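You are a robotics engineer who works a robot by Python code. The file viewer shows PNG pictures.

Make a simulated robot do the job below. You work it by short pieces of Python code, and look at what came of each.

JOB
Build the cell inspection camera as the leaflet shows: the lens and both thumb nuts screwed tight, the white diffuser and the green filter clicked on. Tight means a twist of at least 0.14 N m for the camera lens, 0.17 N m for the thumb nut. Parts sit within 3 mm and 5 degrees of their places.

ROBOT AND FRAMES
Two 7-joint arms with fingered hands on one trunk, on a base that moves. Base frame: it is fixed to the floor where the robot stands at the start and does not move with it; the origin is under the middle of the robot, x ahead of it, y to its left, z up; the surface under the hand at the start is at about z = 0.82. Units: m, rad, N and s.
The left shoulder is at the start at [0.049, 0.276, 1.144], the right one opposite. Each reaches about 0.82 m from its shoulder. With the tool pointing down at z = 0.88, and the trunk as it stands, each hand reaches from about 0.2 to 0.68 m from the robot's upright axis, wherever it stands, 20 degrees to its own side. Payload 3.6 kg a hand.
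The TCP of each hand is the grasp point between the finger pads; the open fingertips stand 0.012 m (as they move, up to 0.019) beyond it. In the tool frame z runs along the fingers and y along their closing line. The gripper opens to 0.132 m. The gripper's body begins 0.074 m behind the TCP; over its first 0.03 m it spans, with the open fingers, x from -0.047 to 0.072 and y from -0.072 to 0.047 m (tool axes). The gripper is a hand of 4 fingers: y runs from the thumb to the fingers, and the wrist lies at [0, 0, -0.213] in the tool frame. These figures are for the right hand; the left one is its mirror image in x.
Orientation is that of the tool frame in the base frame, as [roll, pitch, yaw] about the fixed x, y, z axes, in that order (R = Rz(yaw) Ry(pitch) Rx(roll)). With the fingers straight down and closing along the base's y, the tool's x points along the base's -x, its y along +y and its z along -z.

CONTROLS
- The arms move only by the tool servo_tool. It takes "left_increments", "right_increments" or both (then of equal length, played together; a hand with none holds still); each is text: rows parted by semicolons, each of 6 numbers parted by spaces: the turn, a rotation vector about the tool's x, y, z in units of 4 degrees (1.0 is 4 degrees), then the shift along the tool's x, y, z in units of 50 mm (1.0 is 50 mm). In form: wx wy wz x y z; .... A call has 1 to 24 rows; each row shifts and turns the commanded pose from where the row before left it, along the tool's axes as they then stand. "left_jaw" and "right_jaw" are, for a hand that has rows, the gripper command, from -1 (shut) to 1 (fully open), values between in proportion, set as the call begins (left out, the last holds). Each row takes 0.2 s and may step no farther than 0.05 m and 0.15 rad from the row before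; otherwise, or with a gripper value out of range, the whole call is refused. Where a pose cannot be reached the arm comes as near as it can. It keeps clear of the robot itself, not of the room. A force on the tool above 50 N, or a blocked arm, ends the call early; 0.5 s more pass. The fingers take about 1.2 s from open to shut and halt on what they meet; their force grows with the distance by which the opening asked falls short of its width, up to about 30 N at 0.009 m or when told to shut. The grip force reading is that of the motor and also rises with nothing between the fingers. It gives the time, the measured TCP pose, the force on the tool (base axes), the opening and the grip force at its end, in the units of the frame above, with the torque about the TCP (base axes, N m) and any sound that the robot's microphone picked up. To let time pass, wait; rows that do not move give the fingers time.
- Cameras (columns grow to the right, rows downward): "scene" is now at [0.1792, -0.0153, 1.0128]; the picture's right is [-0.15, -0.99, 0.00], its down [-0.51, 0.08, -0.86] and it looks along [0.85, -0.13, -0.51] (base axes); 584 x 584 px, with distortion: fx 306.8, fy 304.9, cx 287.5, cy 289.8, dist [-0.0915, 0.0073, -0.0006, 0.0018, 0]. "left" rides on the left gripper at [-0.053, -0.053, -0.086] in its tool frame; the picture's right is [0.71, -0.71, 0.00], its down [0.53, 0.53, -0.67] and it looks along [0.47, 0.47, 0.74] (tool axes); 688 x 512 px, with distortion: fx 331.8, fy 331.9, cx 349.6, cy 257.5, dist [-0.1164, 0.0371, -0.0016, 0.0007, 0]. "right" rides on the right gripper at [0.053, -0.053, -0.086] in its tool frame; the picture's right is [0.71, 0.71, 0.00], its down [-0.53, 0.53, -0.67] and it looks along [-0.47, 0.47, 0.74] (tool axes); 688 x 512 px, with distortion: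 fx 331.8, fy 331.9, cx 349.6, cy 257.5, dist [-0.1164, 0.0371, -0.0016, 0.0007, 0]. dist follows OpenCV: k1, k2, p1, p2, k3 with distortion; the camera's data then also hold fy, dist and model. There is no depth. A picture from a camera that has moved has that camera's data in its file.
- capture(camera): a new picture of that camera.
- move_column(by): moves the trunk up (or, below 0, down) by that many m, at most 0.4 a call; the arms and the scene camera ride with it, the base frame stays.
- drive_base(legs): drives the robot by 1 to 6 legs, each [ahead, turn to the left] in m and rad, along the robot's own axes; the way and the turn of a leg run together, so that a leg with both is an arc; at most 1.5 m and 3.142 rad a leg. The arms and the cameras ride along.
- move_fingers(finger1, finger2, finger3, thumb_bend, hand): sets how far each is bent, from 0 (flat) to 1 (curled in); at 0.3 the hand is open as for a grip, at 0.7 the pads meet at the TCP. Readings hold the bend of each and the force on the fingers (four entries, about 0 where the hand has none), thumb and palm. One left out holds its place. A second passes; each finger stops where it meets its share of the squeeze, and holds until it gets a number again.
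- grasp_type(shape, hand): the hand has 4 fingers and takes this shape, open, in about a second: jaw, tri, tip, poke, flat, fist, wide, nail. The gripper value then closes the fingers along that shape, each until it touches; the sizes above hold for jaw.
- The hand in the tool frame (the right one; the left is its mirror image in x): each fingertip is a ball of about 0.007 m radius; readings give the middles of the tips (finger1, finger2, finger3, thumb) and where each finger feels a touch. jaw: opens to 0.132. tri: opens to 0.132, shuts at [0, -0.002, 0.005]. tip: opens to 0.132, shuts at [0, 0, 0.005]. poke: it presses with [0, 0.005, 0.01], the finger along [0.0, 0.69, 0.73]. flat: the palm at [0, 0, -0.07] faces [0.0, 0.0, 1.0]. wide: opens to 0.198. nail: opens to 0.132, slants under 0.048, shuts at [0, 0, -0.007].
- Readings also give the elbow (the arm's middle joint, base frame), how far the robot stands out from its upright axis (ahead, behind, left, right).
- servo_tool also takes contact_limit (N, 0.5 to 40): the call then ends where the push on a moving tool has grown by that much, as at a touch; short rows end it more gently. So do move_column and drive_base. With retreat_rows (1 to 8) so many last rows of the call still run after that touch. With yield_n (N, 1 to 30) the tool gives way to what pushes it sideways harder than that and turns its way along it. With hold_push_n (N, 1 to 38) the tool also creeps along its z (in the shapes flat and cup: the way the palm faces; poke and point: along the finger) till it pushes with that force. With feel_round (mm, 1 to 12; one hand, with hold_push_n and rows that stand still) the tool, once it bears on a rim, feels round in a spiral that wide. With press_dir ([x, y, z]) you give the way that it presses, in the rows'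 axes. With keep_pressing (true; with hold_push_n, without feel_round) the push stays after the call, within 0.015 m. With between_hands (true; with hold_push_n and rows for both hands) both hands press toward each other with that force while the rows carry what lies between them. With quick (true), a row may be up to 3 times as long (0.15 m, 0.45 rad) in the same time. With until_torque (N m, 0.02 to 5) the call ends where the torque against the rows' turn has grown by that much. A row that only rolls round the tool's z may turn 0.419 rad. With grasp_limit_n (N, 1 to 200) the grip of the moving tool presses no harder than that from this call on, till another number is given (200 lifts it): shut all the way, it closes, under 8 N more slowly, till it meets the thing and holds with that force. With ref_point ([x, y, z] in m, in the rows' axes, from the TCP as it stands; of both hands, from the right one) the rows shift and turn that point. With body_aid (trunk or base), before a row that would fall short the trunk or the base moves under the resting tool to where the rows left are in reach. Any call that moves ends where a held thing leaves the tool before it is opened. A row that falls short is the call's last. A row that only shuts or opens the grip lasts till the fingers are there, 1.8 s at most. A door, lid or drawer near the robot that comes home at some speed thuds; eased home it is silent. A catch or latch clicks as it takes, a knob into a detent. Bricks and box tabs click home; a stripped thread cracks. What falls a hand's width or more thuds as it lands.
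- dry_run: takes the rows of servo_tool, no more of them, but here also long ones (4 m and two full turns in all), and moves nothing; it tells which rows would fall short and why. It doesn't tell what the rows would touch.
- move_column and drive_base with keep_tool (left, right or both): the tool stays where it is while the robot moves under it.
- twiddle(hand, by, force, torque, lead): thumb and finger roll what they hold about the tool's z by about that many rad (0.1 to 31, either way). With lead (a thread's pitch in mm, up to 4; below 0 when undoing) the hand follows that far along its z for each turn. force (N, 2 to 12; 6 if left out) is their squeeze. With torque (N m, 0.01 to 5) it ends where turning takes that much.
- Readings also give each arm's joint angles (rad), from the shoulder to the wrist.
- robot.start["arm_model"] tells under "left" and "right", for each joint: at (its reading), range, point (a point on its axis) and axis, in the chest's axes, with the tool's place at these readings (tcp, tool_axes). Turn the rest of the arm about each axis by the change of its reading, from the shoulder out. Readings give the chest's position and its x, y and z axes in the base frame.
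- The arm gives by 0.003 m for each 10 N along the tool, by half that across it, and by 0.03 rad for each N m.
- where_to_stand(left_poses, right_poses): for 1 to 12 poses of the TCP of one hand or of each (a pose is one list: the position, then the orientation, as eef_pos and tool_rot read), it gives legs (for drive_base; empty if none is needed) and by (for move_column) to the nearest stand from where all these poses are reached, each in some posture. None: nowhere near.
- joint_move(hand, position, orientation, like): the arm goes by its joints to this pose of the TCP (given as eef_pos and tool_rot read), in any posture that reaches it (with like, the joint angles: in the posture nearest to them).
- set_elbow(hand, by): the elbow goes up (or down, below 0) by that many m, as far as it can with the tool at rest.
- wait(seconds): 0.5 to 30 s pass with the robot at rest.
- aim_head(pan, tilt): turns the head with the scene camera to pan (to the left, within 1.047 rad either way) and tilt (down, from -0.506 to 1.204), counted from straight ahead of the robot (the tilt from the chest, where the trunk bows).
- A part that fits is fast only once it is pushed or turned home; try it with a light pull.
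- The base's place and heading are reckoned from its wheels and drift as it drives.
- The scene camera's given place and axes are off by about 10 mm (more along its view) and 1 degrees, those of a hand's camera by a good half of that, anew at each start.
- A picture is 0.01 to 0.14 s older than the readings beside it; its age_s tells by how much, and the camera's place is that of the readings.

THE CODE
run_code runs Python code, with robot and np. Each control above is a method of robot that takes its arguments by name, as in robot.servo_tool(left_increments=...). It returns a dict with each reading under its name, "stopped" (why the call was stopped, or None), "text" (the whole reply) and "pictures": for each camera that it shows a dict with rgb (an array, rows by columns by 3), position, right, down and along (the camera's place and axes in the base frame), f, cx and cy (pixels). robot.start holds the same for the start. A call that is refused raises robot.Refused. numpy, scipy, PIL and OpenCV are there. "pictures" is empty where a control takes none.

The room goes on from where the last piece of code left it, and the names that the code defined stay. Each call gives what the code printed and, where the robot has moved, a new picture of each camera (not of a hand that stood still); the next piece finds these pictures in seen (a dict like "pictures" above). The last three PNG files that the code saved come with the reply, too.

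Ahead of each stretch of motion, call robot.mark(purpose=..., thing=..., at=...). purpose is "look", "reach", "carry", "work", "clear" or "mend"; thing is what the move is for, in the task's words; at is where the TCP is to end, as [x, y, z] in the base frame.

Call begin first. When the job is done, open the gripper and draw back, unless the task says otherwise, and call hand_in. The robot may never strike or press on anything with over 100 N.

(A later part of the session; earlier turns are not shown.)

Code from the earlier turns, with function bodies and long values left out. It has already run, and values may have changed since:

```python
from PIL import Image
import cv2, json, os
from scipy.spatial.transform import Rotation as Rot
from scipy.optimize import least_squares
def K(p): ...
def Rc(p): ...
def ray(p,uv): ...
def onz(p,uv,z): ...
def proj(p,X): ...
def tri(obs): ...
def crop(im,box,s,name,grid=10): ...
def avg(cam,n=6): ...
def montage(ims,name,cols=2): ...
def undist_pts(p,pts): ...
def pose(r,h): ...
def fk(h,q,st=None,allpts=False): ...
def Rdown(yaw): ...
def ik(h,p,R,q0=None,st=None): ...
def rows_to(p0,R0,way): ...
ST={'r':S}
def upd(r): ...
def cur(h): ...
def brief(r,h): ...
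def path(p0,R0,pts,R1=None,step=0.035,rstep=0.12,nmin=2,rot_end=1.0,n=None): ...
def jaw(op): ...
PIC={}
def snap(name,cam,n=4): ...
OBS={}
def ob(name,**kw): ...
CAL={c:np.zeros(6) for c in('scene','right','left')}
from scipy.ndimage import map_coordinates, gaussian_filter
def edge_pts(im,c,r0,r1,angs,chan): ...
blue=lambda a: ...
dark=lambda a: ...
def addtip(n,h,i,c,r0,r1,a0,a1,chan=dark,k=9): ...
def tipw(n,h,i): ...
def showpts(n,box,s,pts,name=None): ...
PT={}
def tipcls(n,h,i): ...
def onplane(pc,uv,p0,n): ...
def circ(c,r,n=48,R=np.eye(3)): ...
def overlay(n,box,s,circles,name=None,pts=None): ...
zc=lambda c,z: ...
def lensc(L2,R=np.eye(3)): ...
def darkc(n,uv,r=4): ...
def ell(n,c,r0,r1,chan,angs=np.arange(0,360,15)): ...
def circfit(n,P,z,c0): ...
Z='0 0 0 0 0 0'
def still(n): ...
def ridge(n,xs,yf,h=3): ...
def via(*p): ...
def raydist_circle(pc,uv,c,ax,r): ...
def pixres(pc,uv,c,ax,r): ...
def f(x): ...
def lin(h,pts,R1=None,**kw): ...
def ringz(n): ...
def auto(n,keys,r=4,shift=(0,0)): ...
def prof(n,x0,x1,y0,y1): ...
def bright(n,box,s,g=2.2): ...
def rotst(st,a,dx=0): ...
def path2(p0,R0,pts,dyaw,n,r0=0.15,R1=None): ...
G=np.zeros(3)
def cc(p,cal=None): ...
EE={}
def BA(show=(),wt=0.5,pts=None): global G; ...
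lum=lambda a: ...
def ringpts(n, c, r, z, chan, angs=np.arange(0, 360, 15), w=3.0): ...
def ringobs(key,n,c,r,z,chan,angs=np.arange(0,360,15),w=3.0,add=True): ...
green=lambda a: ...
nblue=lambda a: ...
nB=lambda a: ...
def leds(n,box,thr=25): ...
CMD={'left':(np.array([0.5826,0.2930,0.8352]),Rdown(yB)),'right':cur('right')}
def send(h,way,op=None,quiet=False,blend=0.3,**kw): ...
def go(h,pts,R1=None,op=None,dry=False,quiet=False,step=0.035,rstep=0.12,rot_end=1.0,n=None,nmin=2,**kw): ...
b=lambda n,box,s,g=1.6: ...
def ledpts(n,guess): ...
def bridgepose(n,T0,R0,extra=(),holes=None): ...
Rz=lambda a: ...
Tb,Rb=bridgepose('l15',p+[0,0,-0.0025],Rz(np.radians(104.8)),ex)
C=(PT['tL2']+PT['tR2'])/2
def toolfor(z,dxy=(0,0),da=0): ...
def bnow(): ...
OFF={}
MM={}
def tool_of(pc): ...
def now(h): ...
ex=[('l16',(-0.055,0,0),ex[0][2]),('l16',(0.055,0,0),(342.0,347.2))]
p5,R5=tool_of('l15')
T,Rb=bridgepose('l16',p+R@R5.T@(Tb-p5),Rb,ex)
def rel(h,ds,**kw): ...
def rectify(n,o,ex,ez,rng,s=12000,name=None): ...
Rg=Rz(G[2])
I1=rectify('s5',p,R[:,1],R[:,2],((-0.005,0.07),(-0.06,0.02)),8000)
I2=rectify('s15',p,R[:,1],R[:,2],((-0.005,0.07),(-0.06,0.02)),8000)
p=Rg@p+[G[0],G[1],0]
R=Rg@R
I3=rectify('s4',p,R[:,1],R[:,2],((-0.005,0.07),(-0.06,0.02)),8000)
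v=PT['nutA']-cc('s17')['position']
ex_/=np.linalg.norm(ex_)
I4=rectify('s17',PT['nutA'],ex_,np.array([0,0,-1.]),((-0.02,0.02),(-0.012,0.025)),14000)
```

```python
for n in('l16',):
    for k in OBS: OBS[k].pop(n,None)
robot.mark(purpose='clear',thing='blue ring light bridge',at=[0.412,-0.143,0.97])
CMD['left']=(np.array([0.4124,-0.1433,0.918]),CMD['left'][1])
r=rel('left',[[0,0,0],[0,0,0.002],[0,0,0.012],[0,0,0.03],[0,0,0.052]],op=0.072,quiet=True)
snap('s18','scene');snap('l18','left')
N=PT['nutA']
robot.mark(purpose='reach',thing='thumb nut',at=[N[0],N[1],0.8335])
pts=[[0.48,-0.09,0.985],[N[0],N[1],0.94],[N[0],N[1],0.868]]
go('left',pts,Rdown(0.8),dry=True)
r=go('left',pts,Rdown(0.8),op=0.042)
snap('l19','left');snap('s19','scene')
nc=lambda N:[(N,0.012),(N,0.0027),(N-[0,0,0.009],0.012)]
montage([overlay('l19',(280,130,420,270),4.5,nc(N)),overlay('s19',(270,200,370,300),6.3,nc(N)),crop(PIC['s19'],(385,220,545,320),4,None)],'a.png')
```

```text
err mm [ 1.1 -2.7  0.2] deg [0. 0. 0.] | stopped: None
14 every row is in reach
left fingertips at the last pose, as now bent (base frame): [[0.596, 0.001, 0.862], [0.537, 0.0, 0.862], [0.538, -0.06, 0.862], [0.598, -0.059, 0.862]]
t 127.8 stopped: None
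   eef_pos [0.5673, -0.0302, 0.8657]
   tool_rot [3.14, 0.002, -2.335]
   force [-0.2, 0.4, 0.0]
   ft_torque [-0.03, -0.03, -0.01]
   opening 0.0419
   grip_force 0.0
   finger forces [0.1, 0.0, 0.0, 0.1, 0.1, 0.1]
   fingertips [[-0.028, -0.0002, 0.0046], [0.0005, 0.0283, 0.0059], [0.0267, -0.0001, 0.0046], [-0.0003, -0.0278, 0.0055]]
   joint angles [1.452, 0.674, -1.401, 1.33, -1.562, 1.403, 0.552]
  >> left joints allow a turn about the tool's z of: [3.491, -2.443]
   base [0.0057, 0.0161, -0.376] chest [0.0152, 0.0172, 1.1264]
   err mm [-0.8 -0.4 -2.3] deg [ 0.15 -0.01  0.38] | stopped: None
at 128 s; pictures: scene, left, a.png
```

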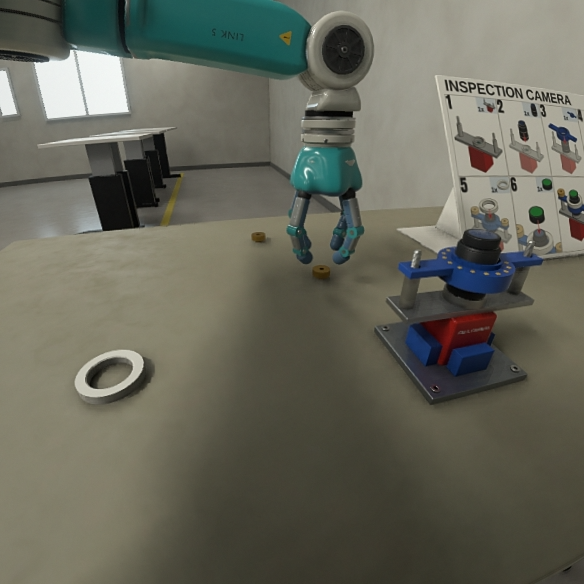

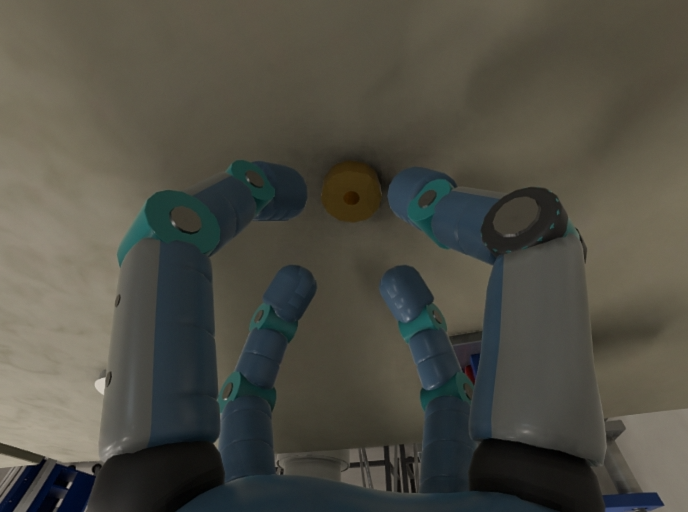

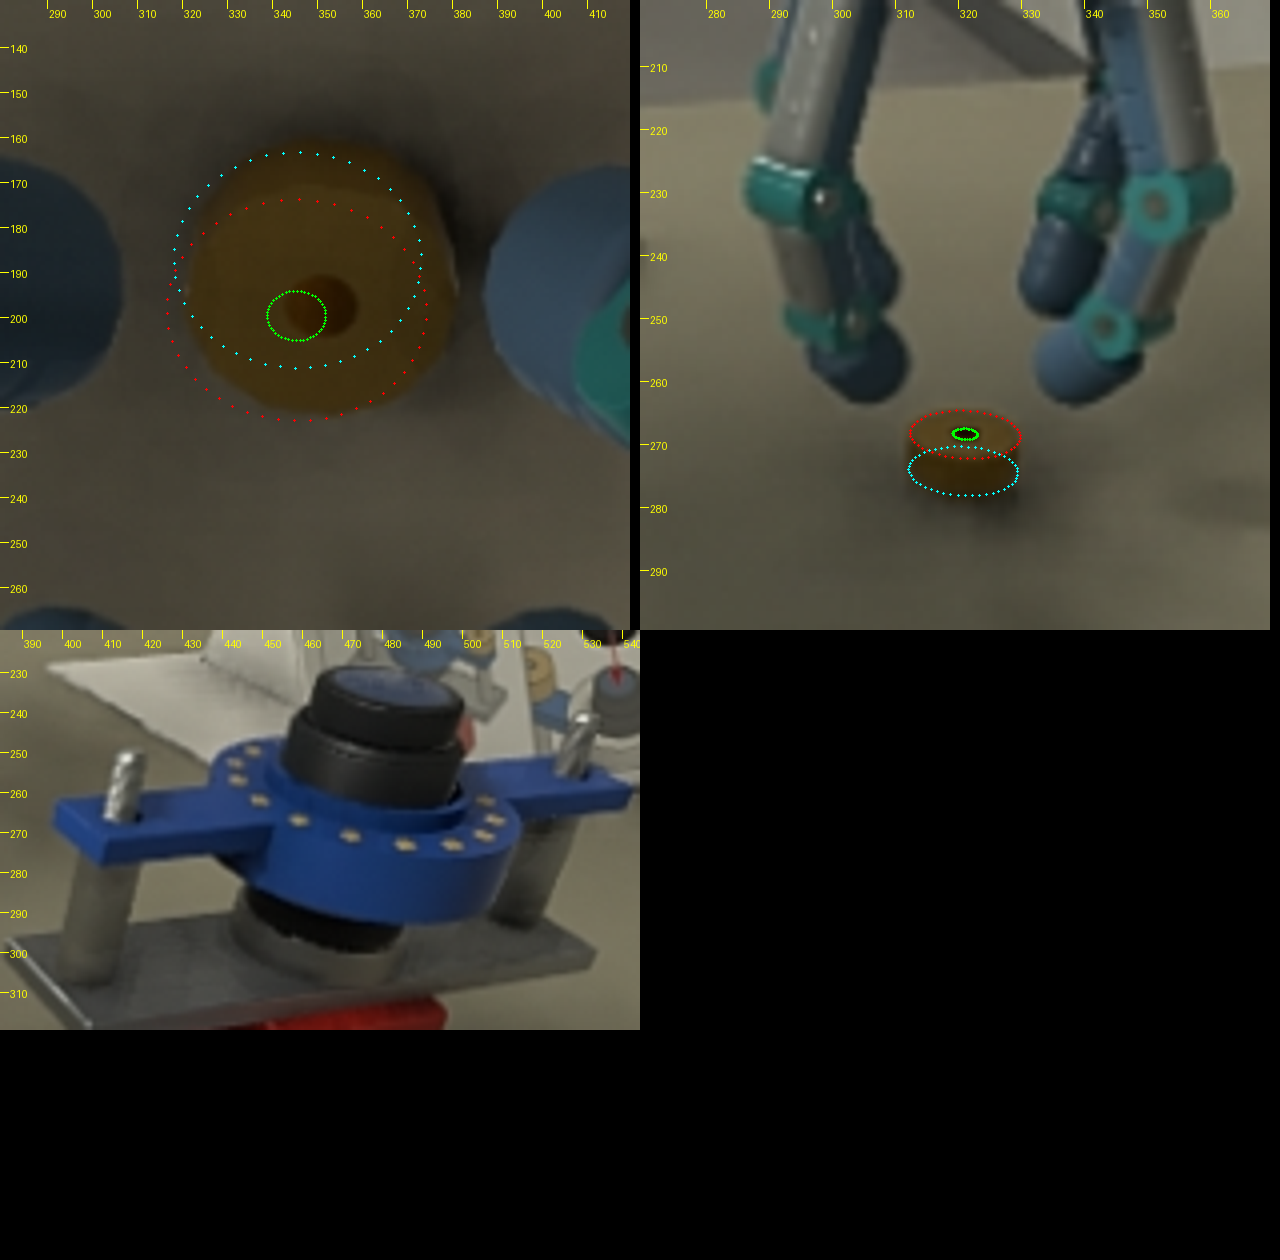

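```python
def tcam(n):
    pc=dict(PIC[n]); h=pc['cam']; pc['position']=OFF[h]+MM[h]@CAL[h][3:]; R=MM[h]@Rot.from_rotvec(CAL[h][:3]).as_matrix(); pc['right'],pc['down'],pc['along']=R.T; return pc
# the gripped bridge's centre marks the grasp axis in this camera
pc=cc('l16'); Xc=Rc(pc).T@(T-pc['position']); tc=tcam('l16'); AX=tc['position']+Rc(tc)@Xc; print('bridge centre in tool',AX)
def best(h,n):
    a=CMD[h][0]; b=cur(h)[0]; c=tool_of(n)[0]; print('cmd',a,'read',b,'cam',c); return (a+b+c)/3
p=best('left','l19'); u=darkc('l19',(350.8,197.3),9); print(u)
X=onz(tcam('l19'),u,p[2]-N[2]); print('nut in tool',X,'world shift',CMD['left'][1]@(X-AX))
auto('s19',['nutA','nutB','sNL','sNR'],3); ob('nutA',l19=u)
```

```text
bridge centre in tool [-0.0003  0.0006  0.0001]
cmd [ 0.5679 -0.0299  0.8673] read [ 0.5673 -0.0302  0.8657] cam [ 0.5675 -0.031   0.8666]
(np.float64(353.0364679368982), np.float64(197.83623086604035))
nut in tool [ 0.0004 -0.0026  0.0353] world shift [ 0.0019 -0.0027 -0.0352]
s19 nutA [321.1 268.4] [ 0.1 -0. ]
s19 nutB [258.  233.8] [-0.5  0.2]
s19 sNL [435.2 387.7] [-0.2 -0.2]
s19 sNR [514.9 367.6] [ 0.2 -0.1]
at 128 s; pictures: none, as the robot has not moved
```

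```python
u=(350.8,197.3); ob('nutA',l19=u)
X=onz(tcam('l19'),u,p[2]-N[2]); d=CMD['left'][1]@(X-np.array([-0.0003,0.0003,0])); print(d)
dz=0.8338-p[2]
r=rel('left',[[d[0]*.6,d[1]*.6,dz*.3],[d[0],d[1],dz*.65],[d[0],d[1],dz*.88],[d[0],d[1],dz]],op=0.036,quiet=True,blend=0.1); print(r['left_force'])
snap('l20','left')
r=upd(robot.servo_tool(left_increments=Z,left_jaw=-1,grasp_limit_n=10)); brief(r,'left')
snap('l21','left');snap('s21','scene')
montage([crop(PIC['l20'],(270,180,430,330),4,None),crop(PIC['l21'],(270,180,430,330),4,None),crop(PIC['s21'],(285,235,360,295),8,None)],'a.png')
```

```text
[ 0.0018 -0.0016 -0.0353]
   err mm [-0.3 -0.1  1.1] deg [-0.06  0.07  0.15] | stopped: None
[-0.5, -0.4, 0.0]
t 130.4 stopped: None
   eef_pos [0.5694, -0.0316, 0.8359]
   tool_rot [3.141, -0.001, -2.337]
   force [0.5, 0.1, -0.4]
   ft_torque [0.03, 0.02, -0.03]
   opening 0.0217
   grip_force 7.7
   finger forces [6.7, 6.9, 6.4, 0.0, 6.4, 0.0]
   fingertips [[-0.0169, 0.0004, 0.0046], [-0.0001, 0.016, 0.005], [0.0158, 0.0004, 0.0055], [-0.0001, -0.017, 0.005]]
   joint angles [1.408, 0.637, -1.422, 1.283, -1.593, 1.356, 0.531]
  >> left joints allow a turn about the tool's z of: [3.491, -2.443]
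   base [0.0057, 0.0161, -0.376] chest [0.0153, 0.0173, 1.1264]
at 130 s; pictures: scene, left, a.png
```

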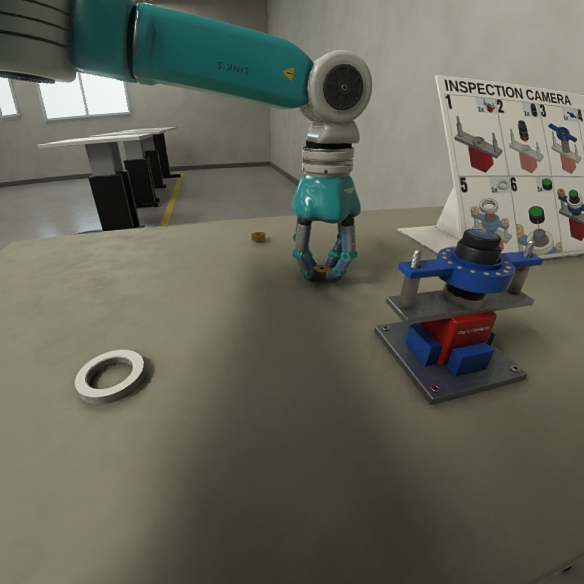

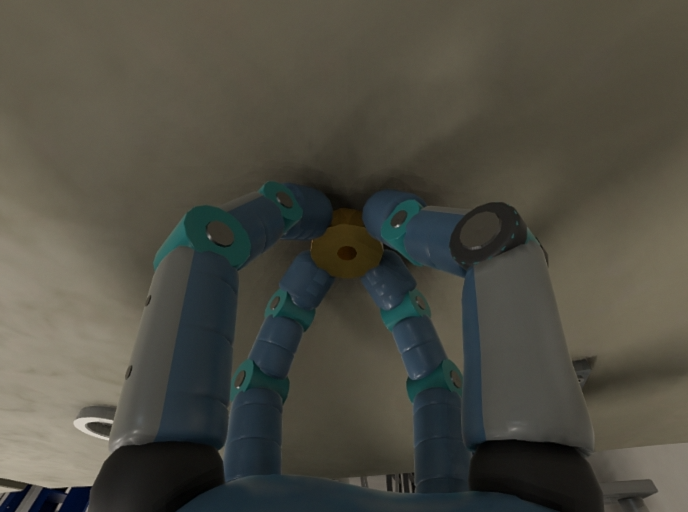

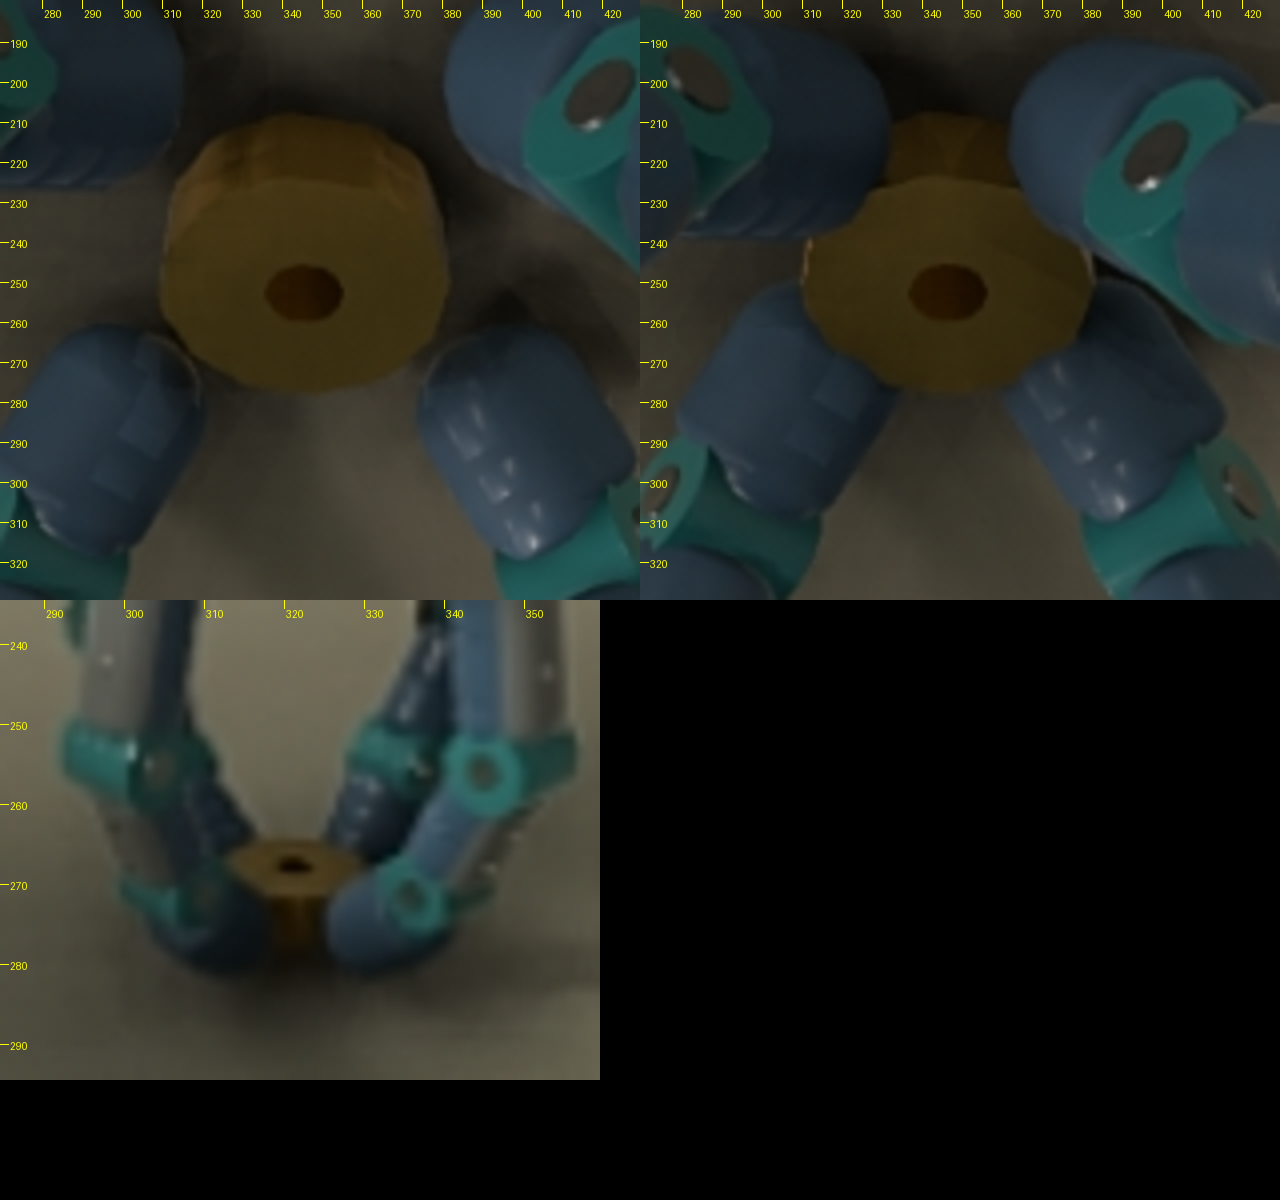

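```python
SL=PT['tL2'].copy(); p=CMD['left'][0]
robot.mark(purpose='carry',thing='thumb nut',at=[SL[0],SL[1],0.945])
pts=[[p[0],p[1],0.93],[0.48,-0.05,0.985],[SL[0],SL[1],0.99],[SL[0],SL[1],0.951]]
go('left',pts,Rdown(2.0),dry=True,step=0.028,rot_end=0.9)
r=go('left',pts,Rdown(2.0),step=0.028,rot_end=0.9,blend=0.1)
snap('l22','left');snap('s22','scene')
montage([overlay('l22',(280,150,420,300),4.5,[(SL,0.0022),(zc(SL,0.9165),0.003)]),overlay('s22',(380,195,465,280),8,[(SL,0.0022),(zc(SL,0.9165),0.003)])],'a.png')
```

```text
15 every row is in reach
left fingertips at the last pose, as now bent (base frame): [[0.39, -0.074, 0.945], [0.383, -0.096, 0.945], [0.404, -0.104, 0.946], [0.413, -0.082, 0.945]]
t 134.1 stopped: None
   eef_pos [0.3969, -0.0893, 0.9496]
   tool_rot [3.141, -0.001, -1.139]
   force [0.0, 0.1, -0.5]
   ft_torque [-0.01, 0.0, 0.0]
   opening 0.0206
   grip_force 9.9
   finger forces [8.4, 8.8, 8.0, 0.1, 9.0, 0.0]
   fingertips [[-0.0169, 0.0004, 0.0046], [-0.0001, 0.016, 0.005], [0.0158, 0.0004, 0.0055], [-0.0006, -0.0159, 0.0055]]
   joint angles [1.698, 0.6, -1.386, 1.773, -1.426, 1.459, 2.311]
  >> left joints allow a turn about the tool's z of: [5.236, -0.698]
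   base [0.0057, 0.0161, -0.376] chest [0.0146, 0.0168, 1.1222]
   err mm [-1.3  0.3 -1.4] deg [-0.07  0.01  0.15] | stopped: None
at 134 s; pictures: scene, left, a.png
```

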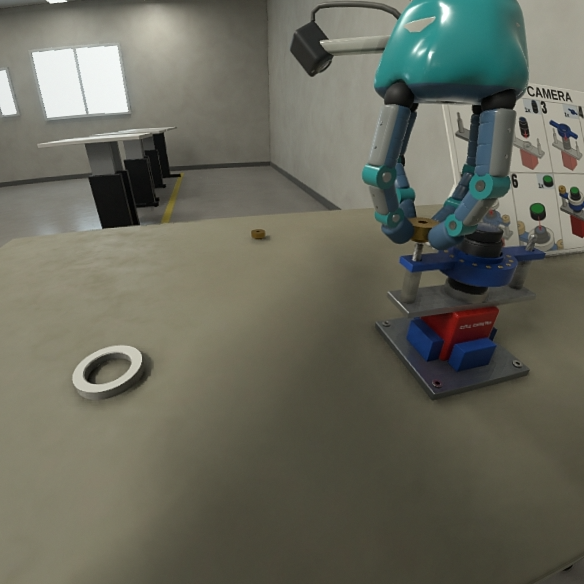

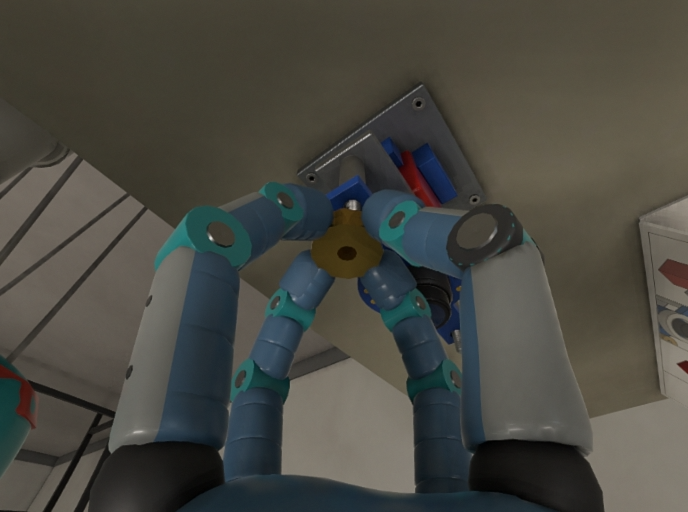

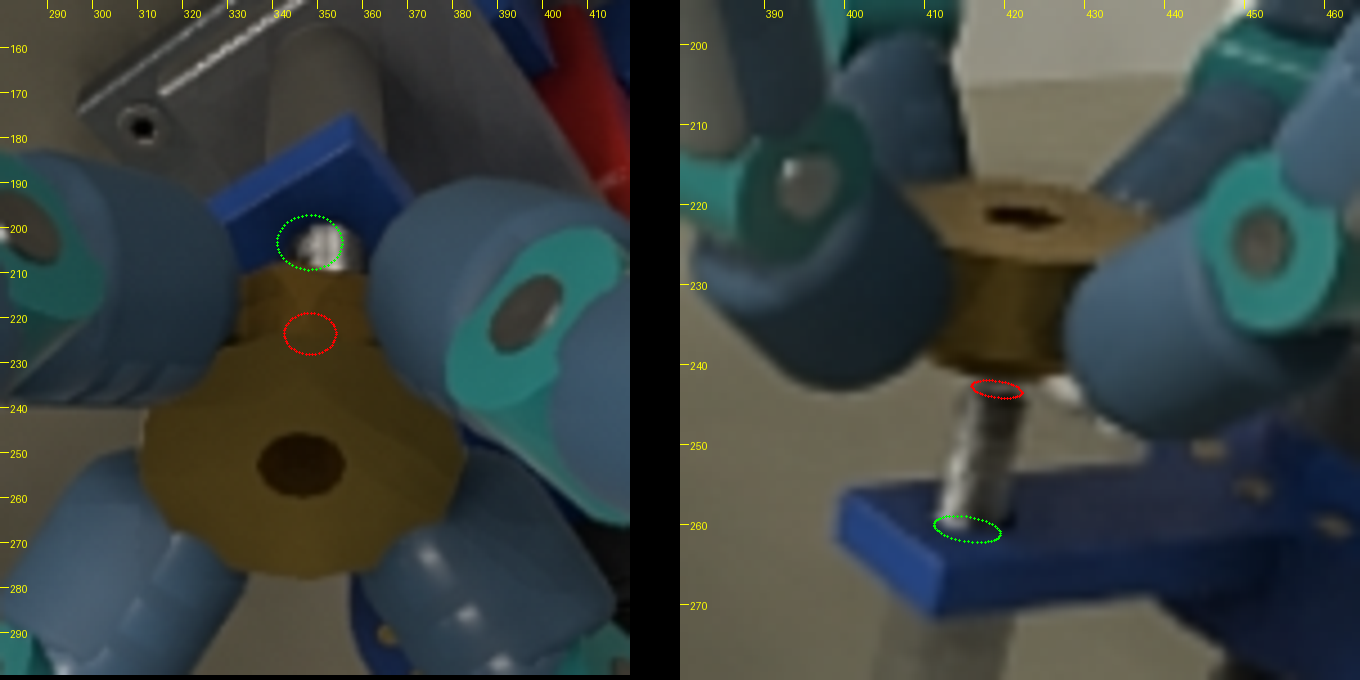

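```python
def resect(n,keys,extra=(),r=4,save=True):
    EE.pop(n,None); pts=[];uv=[]
    for k in keys:
        u=proj(cc(n),PT[k])[0]; pts.append(PT[k]); uv.append(darkc(n,u,r))
    for X,u in extra: pts.append(X); uv.append(u)
    pts=np.array(pts);uv=np.array(uv)
    def f(e):
        EE[n]=e; return np.r_[(proj(cc(n),pts)-uv).ravel()/0.4,e[:3]/0.0015,e[3:]/0.001]
    s=least_squares(f,np.zeros(6),x_scale=0.001,loss='soft_l1',f_scale=2); EE[n]=s.x
    print(n,'corr',(s.x*1000).round(1),'res',(proj(cc(n),pts)-uv).round(1).tolist())
resect('l22',['sNL','sFL','sFR'],r=5); resect('s22',['sNL','sNR','nutB'],r=3)
Xn,e=tri([(cc('l22'),(346.3,252.7)),(cc('s22'),(422.4,221.4))]); print('nut top',Xn,e,'stud',SL)
print('stud base seen',onz(cc('l22'),(352.3,205),0.9167),onz(cc('s22'),(415.3,259.8),0.9167))
p=best('left','l22')
montage([overlay('l22',(280,150,420,300),4.5,[(SL,0.0022),(zc(SL,0.9165),0.003),(Xn,0.003),(Xn,0.012),(Xn-[0,0,.009],0.012)]),overlay('s22',(380,195,465,280),8,[(SL,0.0022),(zc(SL,0.9165),0.003),(Xn,0.003),(Xn,0.012),(Xn-[0,0,.009],0.012)])],'a.png')
```

```text
l22 corr [ 0.3 -1.  -0.  -1.8 -0.8  1. ] res [[0.0, -0.1], [0.0, 0.1], [-0.3, -0.1]]
s22 corr [0.3 0.4 0.5 0.  0.2 0.2] res [[-0.0, 0.2], [-0.1, -0.1], [0.2, -0.2]]
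nut top [ 0.3961 -0.0879  0.9473] [np.float64(0.00016316814986071986), np.float64(0.0001631681498609923)] stud [ 0.3982 -0.0896  0.9305]
stud base seen [ 0.398  -0.0894  0.9167] [ 0.3988 -0.0898  0.9167]
cmd [ 0.3981 -0.0896  0.9509] read [ 0.3969 -0.0893  0.9496] cam [ 0.3982 -0.089   0.9509]
at 134 s; pictures: a.png
```

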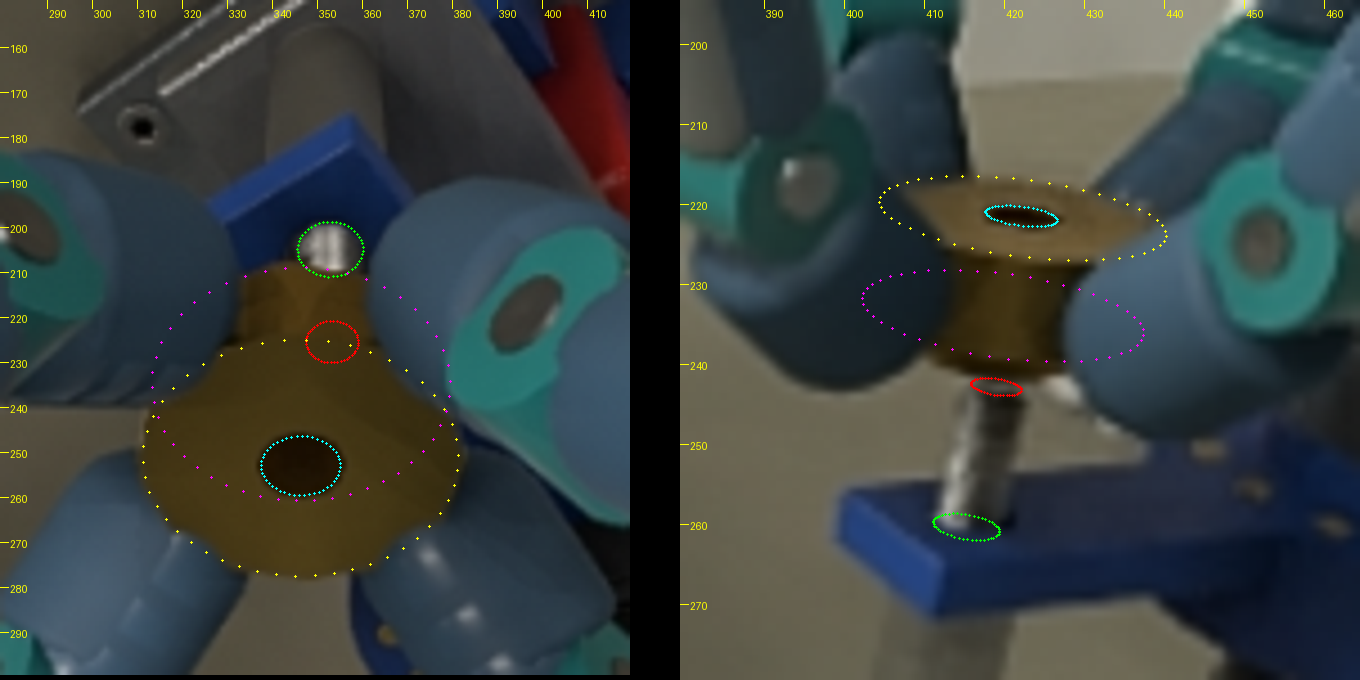

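```python
r=rel('left',[[0.002,-0.0016,-0.0015]],quiet=True,blend=0)
snap('l23','left');snap('s23','scene')
resect('l23',['sNL','sFL','sFR'],r=5); resect('s23',['sNL','sNR','nutB'],r=3)
def holec(n,X,r=0.003,chan=None,w=2.5):
    c=X
    for _ in range(2):
        P=ringpts(n,c,r,X[2],chan or (lambda a:-a[...,0]-a[...,1]),np.arange(0,360,20),w); u=(P.max(0)+P.min(0))/2*0.5+P.mean(0)*0.5; c=onz(cc(n),u,X[2])
    return tuple(u)
g=Xn+[0.002,-0.0016,-0.0015]; ul=(346.3,252.7); us=darkc('s23',proj(cc('s23'),g)[0],6); print(us,holec('l23',onz(cc('l23'),ul,g[2])))
Xn,e=tri([(cc('l23'),ul),(cc('s23'),us)]); print('nut top',Xn,e,'off',(Xn-SL)*1000)
cs=[(SL,0.0022),(zc(SL,0.9165),0.003),(Xn,0.003),(Xn,0.012),(Xn-[0,0,.009],0.012)]
montage([overlay('l23',(280,150,420,300),4.5,cs),overlay('s23',(380,195,465,280),8,cs)],'a.png')
```

```text
err mm [-0.1  0.2  0.3] deg [0.04 0.05 0.31] | stopped: None
l23 corr [ 0.6 -0.6 -0.3 -2.5 -1.3 -0.4] res [[-0.1, -0.1], [-0.2, -0.0], [0.1, 0.0]]
s23 corr [0.3 0.5 0.6 0.  0.2 0.2] res [[-0.1, 0.1], [-0.1, -0.0], [0.3, -0.2]]
(np.float64(423.46332124143487), np.float64(223.96513502619914)) (np.float64(346.4666453549836), np.float64(252.85208633360574))
nut top [ 0.3986 -0.09    0.9448] [np.float64(3.081161401169164e-05), np.float64(3.081161401184955e-05)] off [ 0.3189 -0.3823 14.2898]
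at 135 s; pictures: scene, a.png
```

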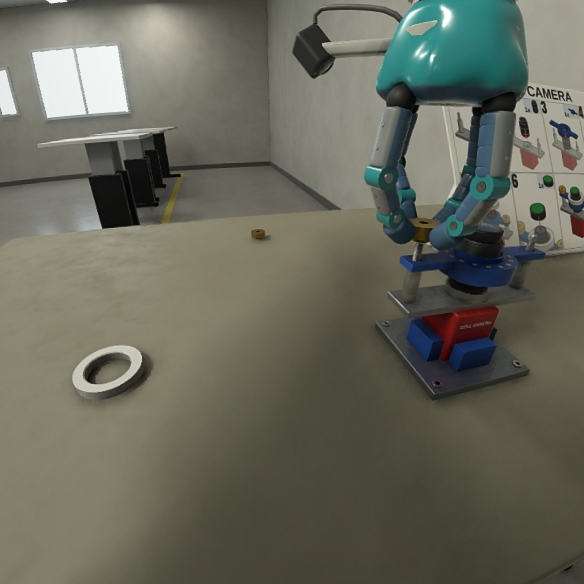

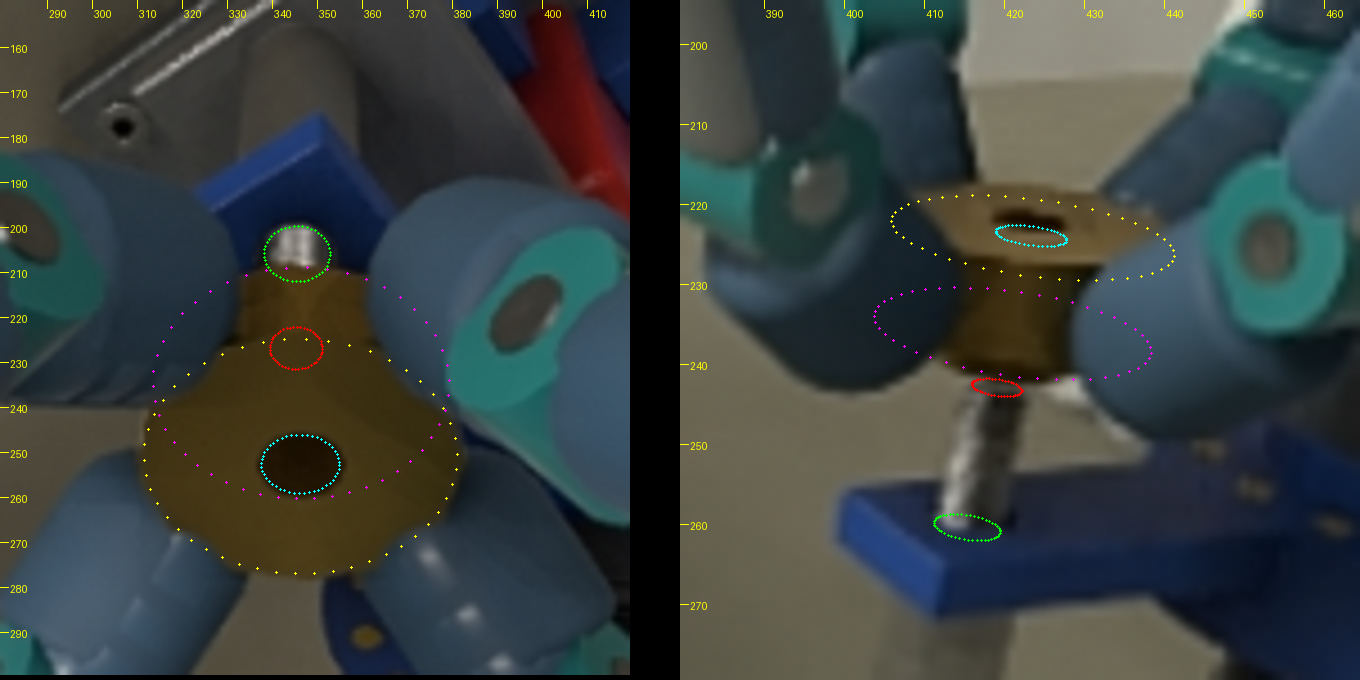

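```python
Xn,e=tri([(cc('l23'),ul),(cc('s23'),(423.2,222.0))]); print('nut top',Xn,e,'off',(Xn-SL)*1000)
d=(SL-Xn)[:2]*0.8; C0=CMD['left'][0][:2]+d; z0=CMD['left'][0][2]
r=rel('left',[[d[0],d[1],-z] for z in np.arange(0.001,0.0171,0.0015)],contact_limit=3)
snap('l24','left');snap('s24','scene'); p=best('left','l24')
montage([crop(PIC['l24'],(280,150,420,300),4.5,None),crop(PIC['s24'],(380,195,465,280),8,None)],'a.png')
```

```text
nut top [ 0.3988 -0.0894  0.946 ] [np.float64(0.0003233467612295766), np.float64(0.00032334676122952594)] off [ 0.5982  0.2109 15.4526]
t 137.4 stopped: stopped in row 11 (left hand): the force on the tool changed by as much as was asked; the commanded pose now lies on the row's line, as far along as the tool got
   eef_pos [0.399, -0.0916, 0.9384]
   tool_rot [-3.141, 0.001, -1.136]
   force [0.5, -0.1, 2.9]
   ft_torque [0.01, 0.02, 0.02]
   opening 0.0211
   grip_force 10.1
   finger forces [9.1, 9.0, 8.3, 0.0, 10.1, 0.1]
   fingertips [[-0.0169, 0.0004, 0.0046], [-0.0001, 0.016, 0.005], [0.0158, 0.0004, 0.0055], [-0.0006, -0.0159, 0.0055]]
   joint angles [1.679, 0.586, -1.401, 1.763, -1.449, 1.443, 2.311]
  >> left joints allow a turn about the tool's z of: [5.236, -0.698]
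  >> stopped in row 11 (left hand): the force on the tool changed by as much as was asked; the commanded pose now lies on the row's line, as far along as the tool got
   base [0.0057, 0.0161, -0.376] chest [0.0145, 0.017, 1.1222]
   err mm [-0.6 -0.2  5. ] deg [ 0.07 -0.01  0.31] | stopped: stopped in row 11 (left hand): the force on the tool changed by as much as was asked; the commanded pose now lies on the row's line, as far along as the tool got
cmd [ 0.399  -0.0916  0.9384] read [ 0.399  -0.0916  0.9384] cam [ 0.3994 -0.0922  0.9369]
at 137 s; pictures: scene, left, a.png
```

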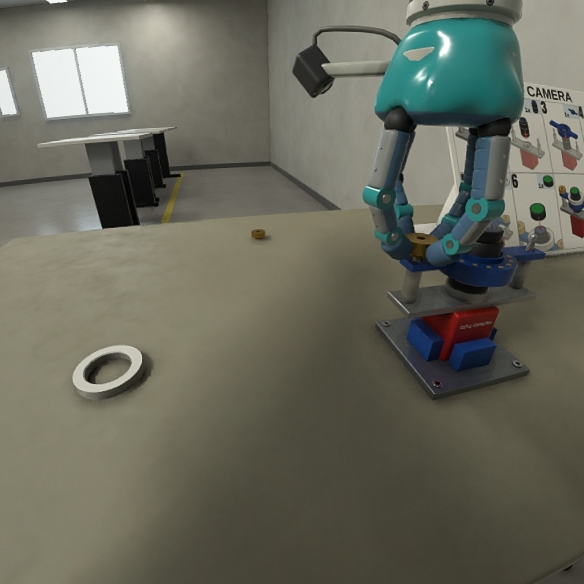

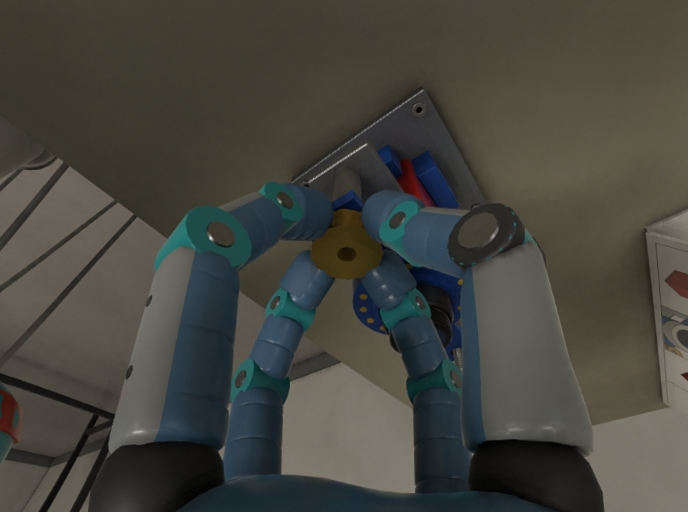

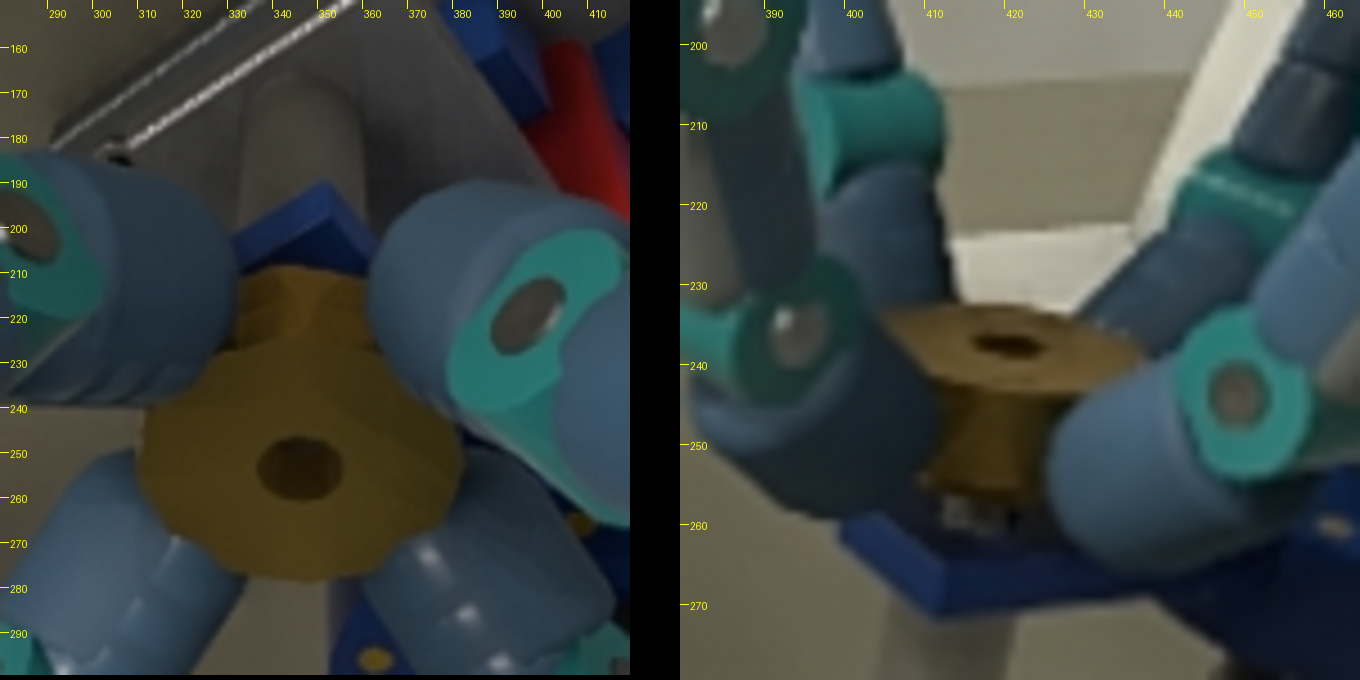

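```python
def nutz(n,uv,S_): 
    o,d=ray(cc(n),uv); t=((S_-o)[:2]@d[:2])/(d[:2]@d[:2]); return (o+t*d)[2]
resect('s24',['sNL','sNR','nutB'],r=3); print('nut top z',nutz('s24',(420.3,237.6),SL))
def roll(a,mx=0.40,ease=True):
    n=int(np.ceil(abs(a)/mx))+(1 if ease else 0); w=np.ones(n)
    if ease and n>2: w[0]=w[-1]=0.5
    w=w/w.sum()*a; return '; '.join('0 0 %.4f 0 0 0'%(x/np.radians(4)) for x in w)
def q7(h): return ST['r'][h+'_joint angles'][6]
robot.mark(purpose='work',thing='thumb nut',at=[SL[0],SL[1],0.932])
r=upd(robot.servo_tool(left_increments=roll(q7('left')+2.7,0.36),hold_push_n=2.5,until_torque=0.1,grasp_limit_n=7)); brief(r,'left'); print(r['left_elbow'])
snap('l25','left');snap('s25','scene'); resect('s25',['sNL','sNR','nutB'],r=3)
montage([crop(PIC['l25'],(280,150,420,300),4.5,None),crop(PIC['s25'],(380,195,465,280),8,None)],'a.png')
```

```text
s24 corr [0.3 0.3 0.4 0.1 0.1 0.1] res [[-0.0, 0.1], [-0.0, -0.0], [0.2, -0.1]]
nut top z 0.9347652201522323
t 140.9 stopped: None
   eef_pos [0.3984, -0.0915, 0.9366]
   tool_rot [-3.14, -0.001, 0.133]
   force [1.3, 2.3, 2.5]
   ft_torque [-0.02, 0.01, 0.05]
   opening 0.0214
   grip_force 7.0
   finger forces [6.0, 6.4, 5.9, 0.0, 7.5, 0.0]
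   fingertips [[-0.0166, -0.0005, 0.004], [-0.0001, 0.016, 0.005], [0.0158, 0.0004, 0.0055], [-0.0006, -0.0159, 0.0055]]
   joint angles [1.569, 0.56, -1.271, 1.761, -1.534, 1.564, -2.693]
  >> left joints allow a turn about the tool's z of: [0.175, -5.76]
   base [0.0057, 0.0161, -0.376] chest [0.0146, 0.017, 1.1222]
[0.4614, 0.1909, 1.153]
s25 corr [0.3 0.5 0.5 0.1 0.1 0.2] res [[-0.1, 0.1], [-0.0, -0.0], [0.2, -0.1]]
at 141 s; pictures: scene, left, a.png
```

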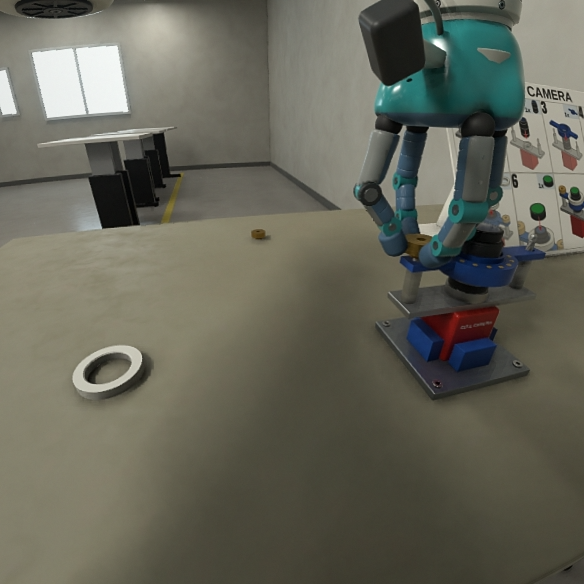

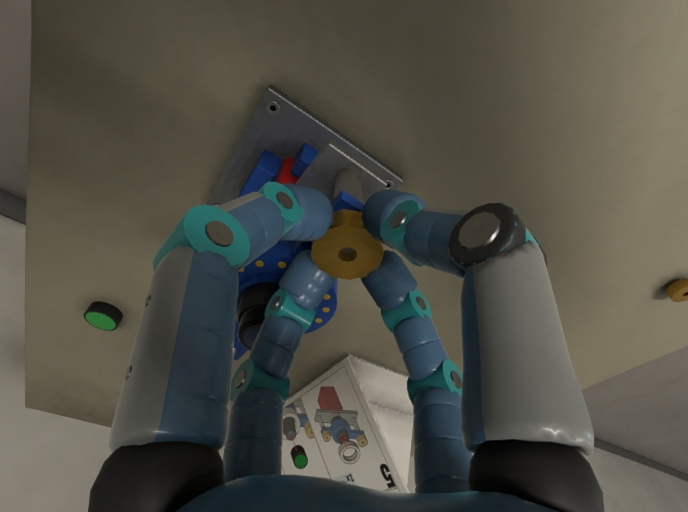

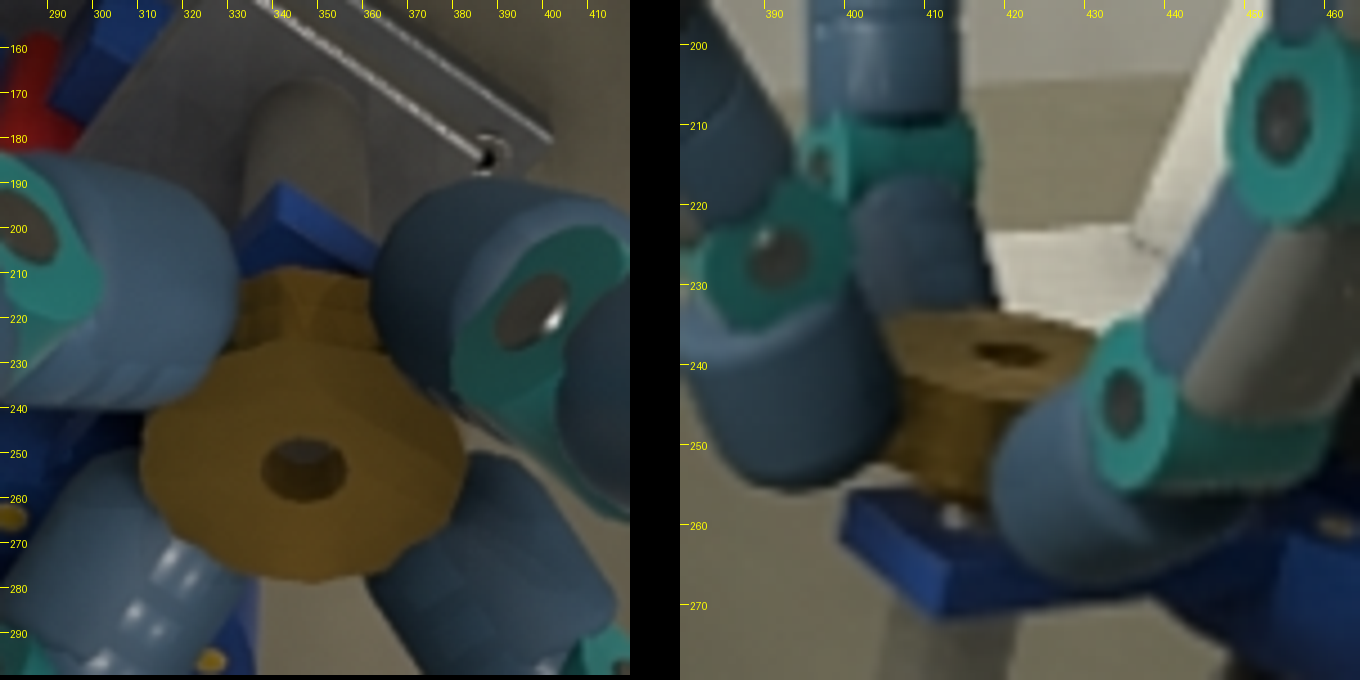

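```python
def rowstr(rows): return '; '.join('0 0 %.4f %.5f %.5f %.5f'%(a/np.radians(4),x/0.05,y/0.05,z/0.05) for a,x,y,z in rows)
def swingback(h,a,up=0.007,down=0.0062,op=0.030,dxy=(0,0)):
    n=int(np.ceil((a-0.4)/0.43)); mid=(a-0.4)/n
    R=Rot.from_euler('z',a-0.2).as_matrix()@cur(h)[1]; d=R.T@np.array([dxy[0],dxy[1],0])
    rows=[(0,0,0,0),(-0.2,0,0,-up)]+[(-mid,0,0,0)]*n+[(-0.2,d[0],d[1],down)]
    r=upd(robot.servo_tool(**{h+'_increments':rowstr(rows),h+'_jaw':jaw(op)},quick=True)); line(r,h,'back'); return r
def line(r,h,t):
    print(t,'t',r['t'],'pos',r[h+'_eef_pos'],'rot',r[h+'_tool_rot'],'F',r[h+'_force'],'Tz',r[h+'_ft_torque'][2],'op',r[h+'_opening'],'grip',r[h+'_grip_force'],'q7',r[h+'_joint angles'][6],'elbow z',r[h+'_elbow'][2],'| stop:',r['stopped'],[l for l in r['text'].split('\n') if 'sound' in l or 'heard' in l])
def holeuv(n):
    pc=tcam(n); PIC['_t']=dict(PIC[n]); u=np.array([346.4,252.7])
    a=gaussian_filter(PIC[n]['rgb'].astype(float)[...,0],0.7)
    yy,xx=np.mgrid[236:272,328:366]; v=a[yy,xx]; hi=np.percentile(v,70); lo=np.percentile(v,3); m=v<(lo+hi)/2+0.15*(hi-lo)
    from scipy import ndimage as ni
    lab,k=ni.label(m); j=np.argmax([((lab==i)&(np.hypot(xx-346,yy-253)<12)).sum() for i in range(1,k+1)])+1; m=lab==j
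    return np.round([(xx[m].min()+xx[m].max())/2,(yy[m].min()+yy[m].max())/2],1)
print(holeuv('l25'),holeuv('l24'),holeuv('l23'))
r=swingback('left',2.7-q7('left'),dxy=(0.0002,0.0004))
snap('l26','left',2); print(holeuv('l26'))
montage([crop(PIC['l26'],(280,150,420,300),4.5,None),crop(robot.capture(camera='scene')['pictures']['scene'],(380,195,465,280),8,None)],'a.png')
```

```text
[347. 254.] [346.  253.5] [346.5 253. ]
back t 144.9 pos [0.3996, -0.0912, 0.9379] rot [3.137, 0.0, -0.754] F [-0.7, -0.2, -0.5] Tz 0.01 op 0.0294 grip 0.0 q7 2.688 elbow z 1.1831 | stop: None []
[345.5 252. ]
at 145 s; pictures: scene, left, a.png
```

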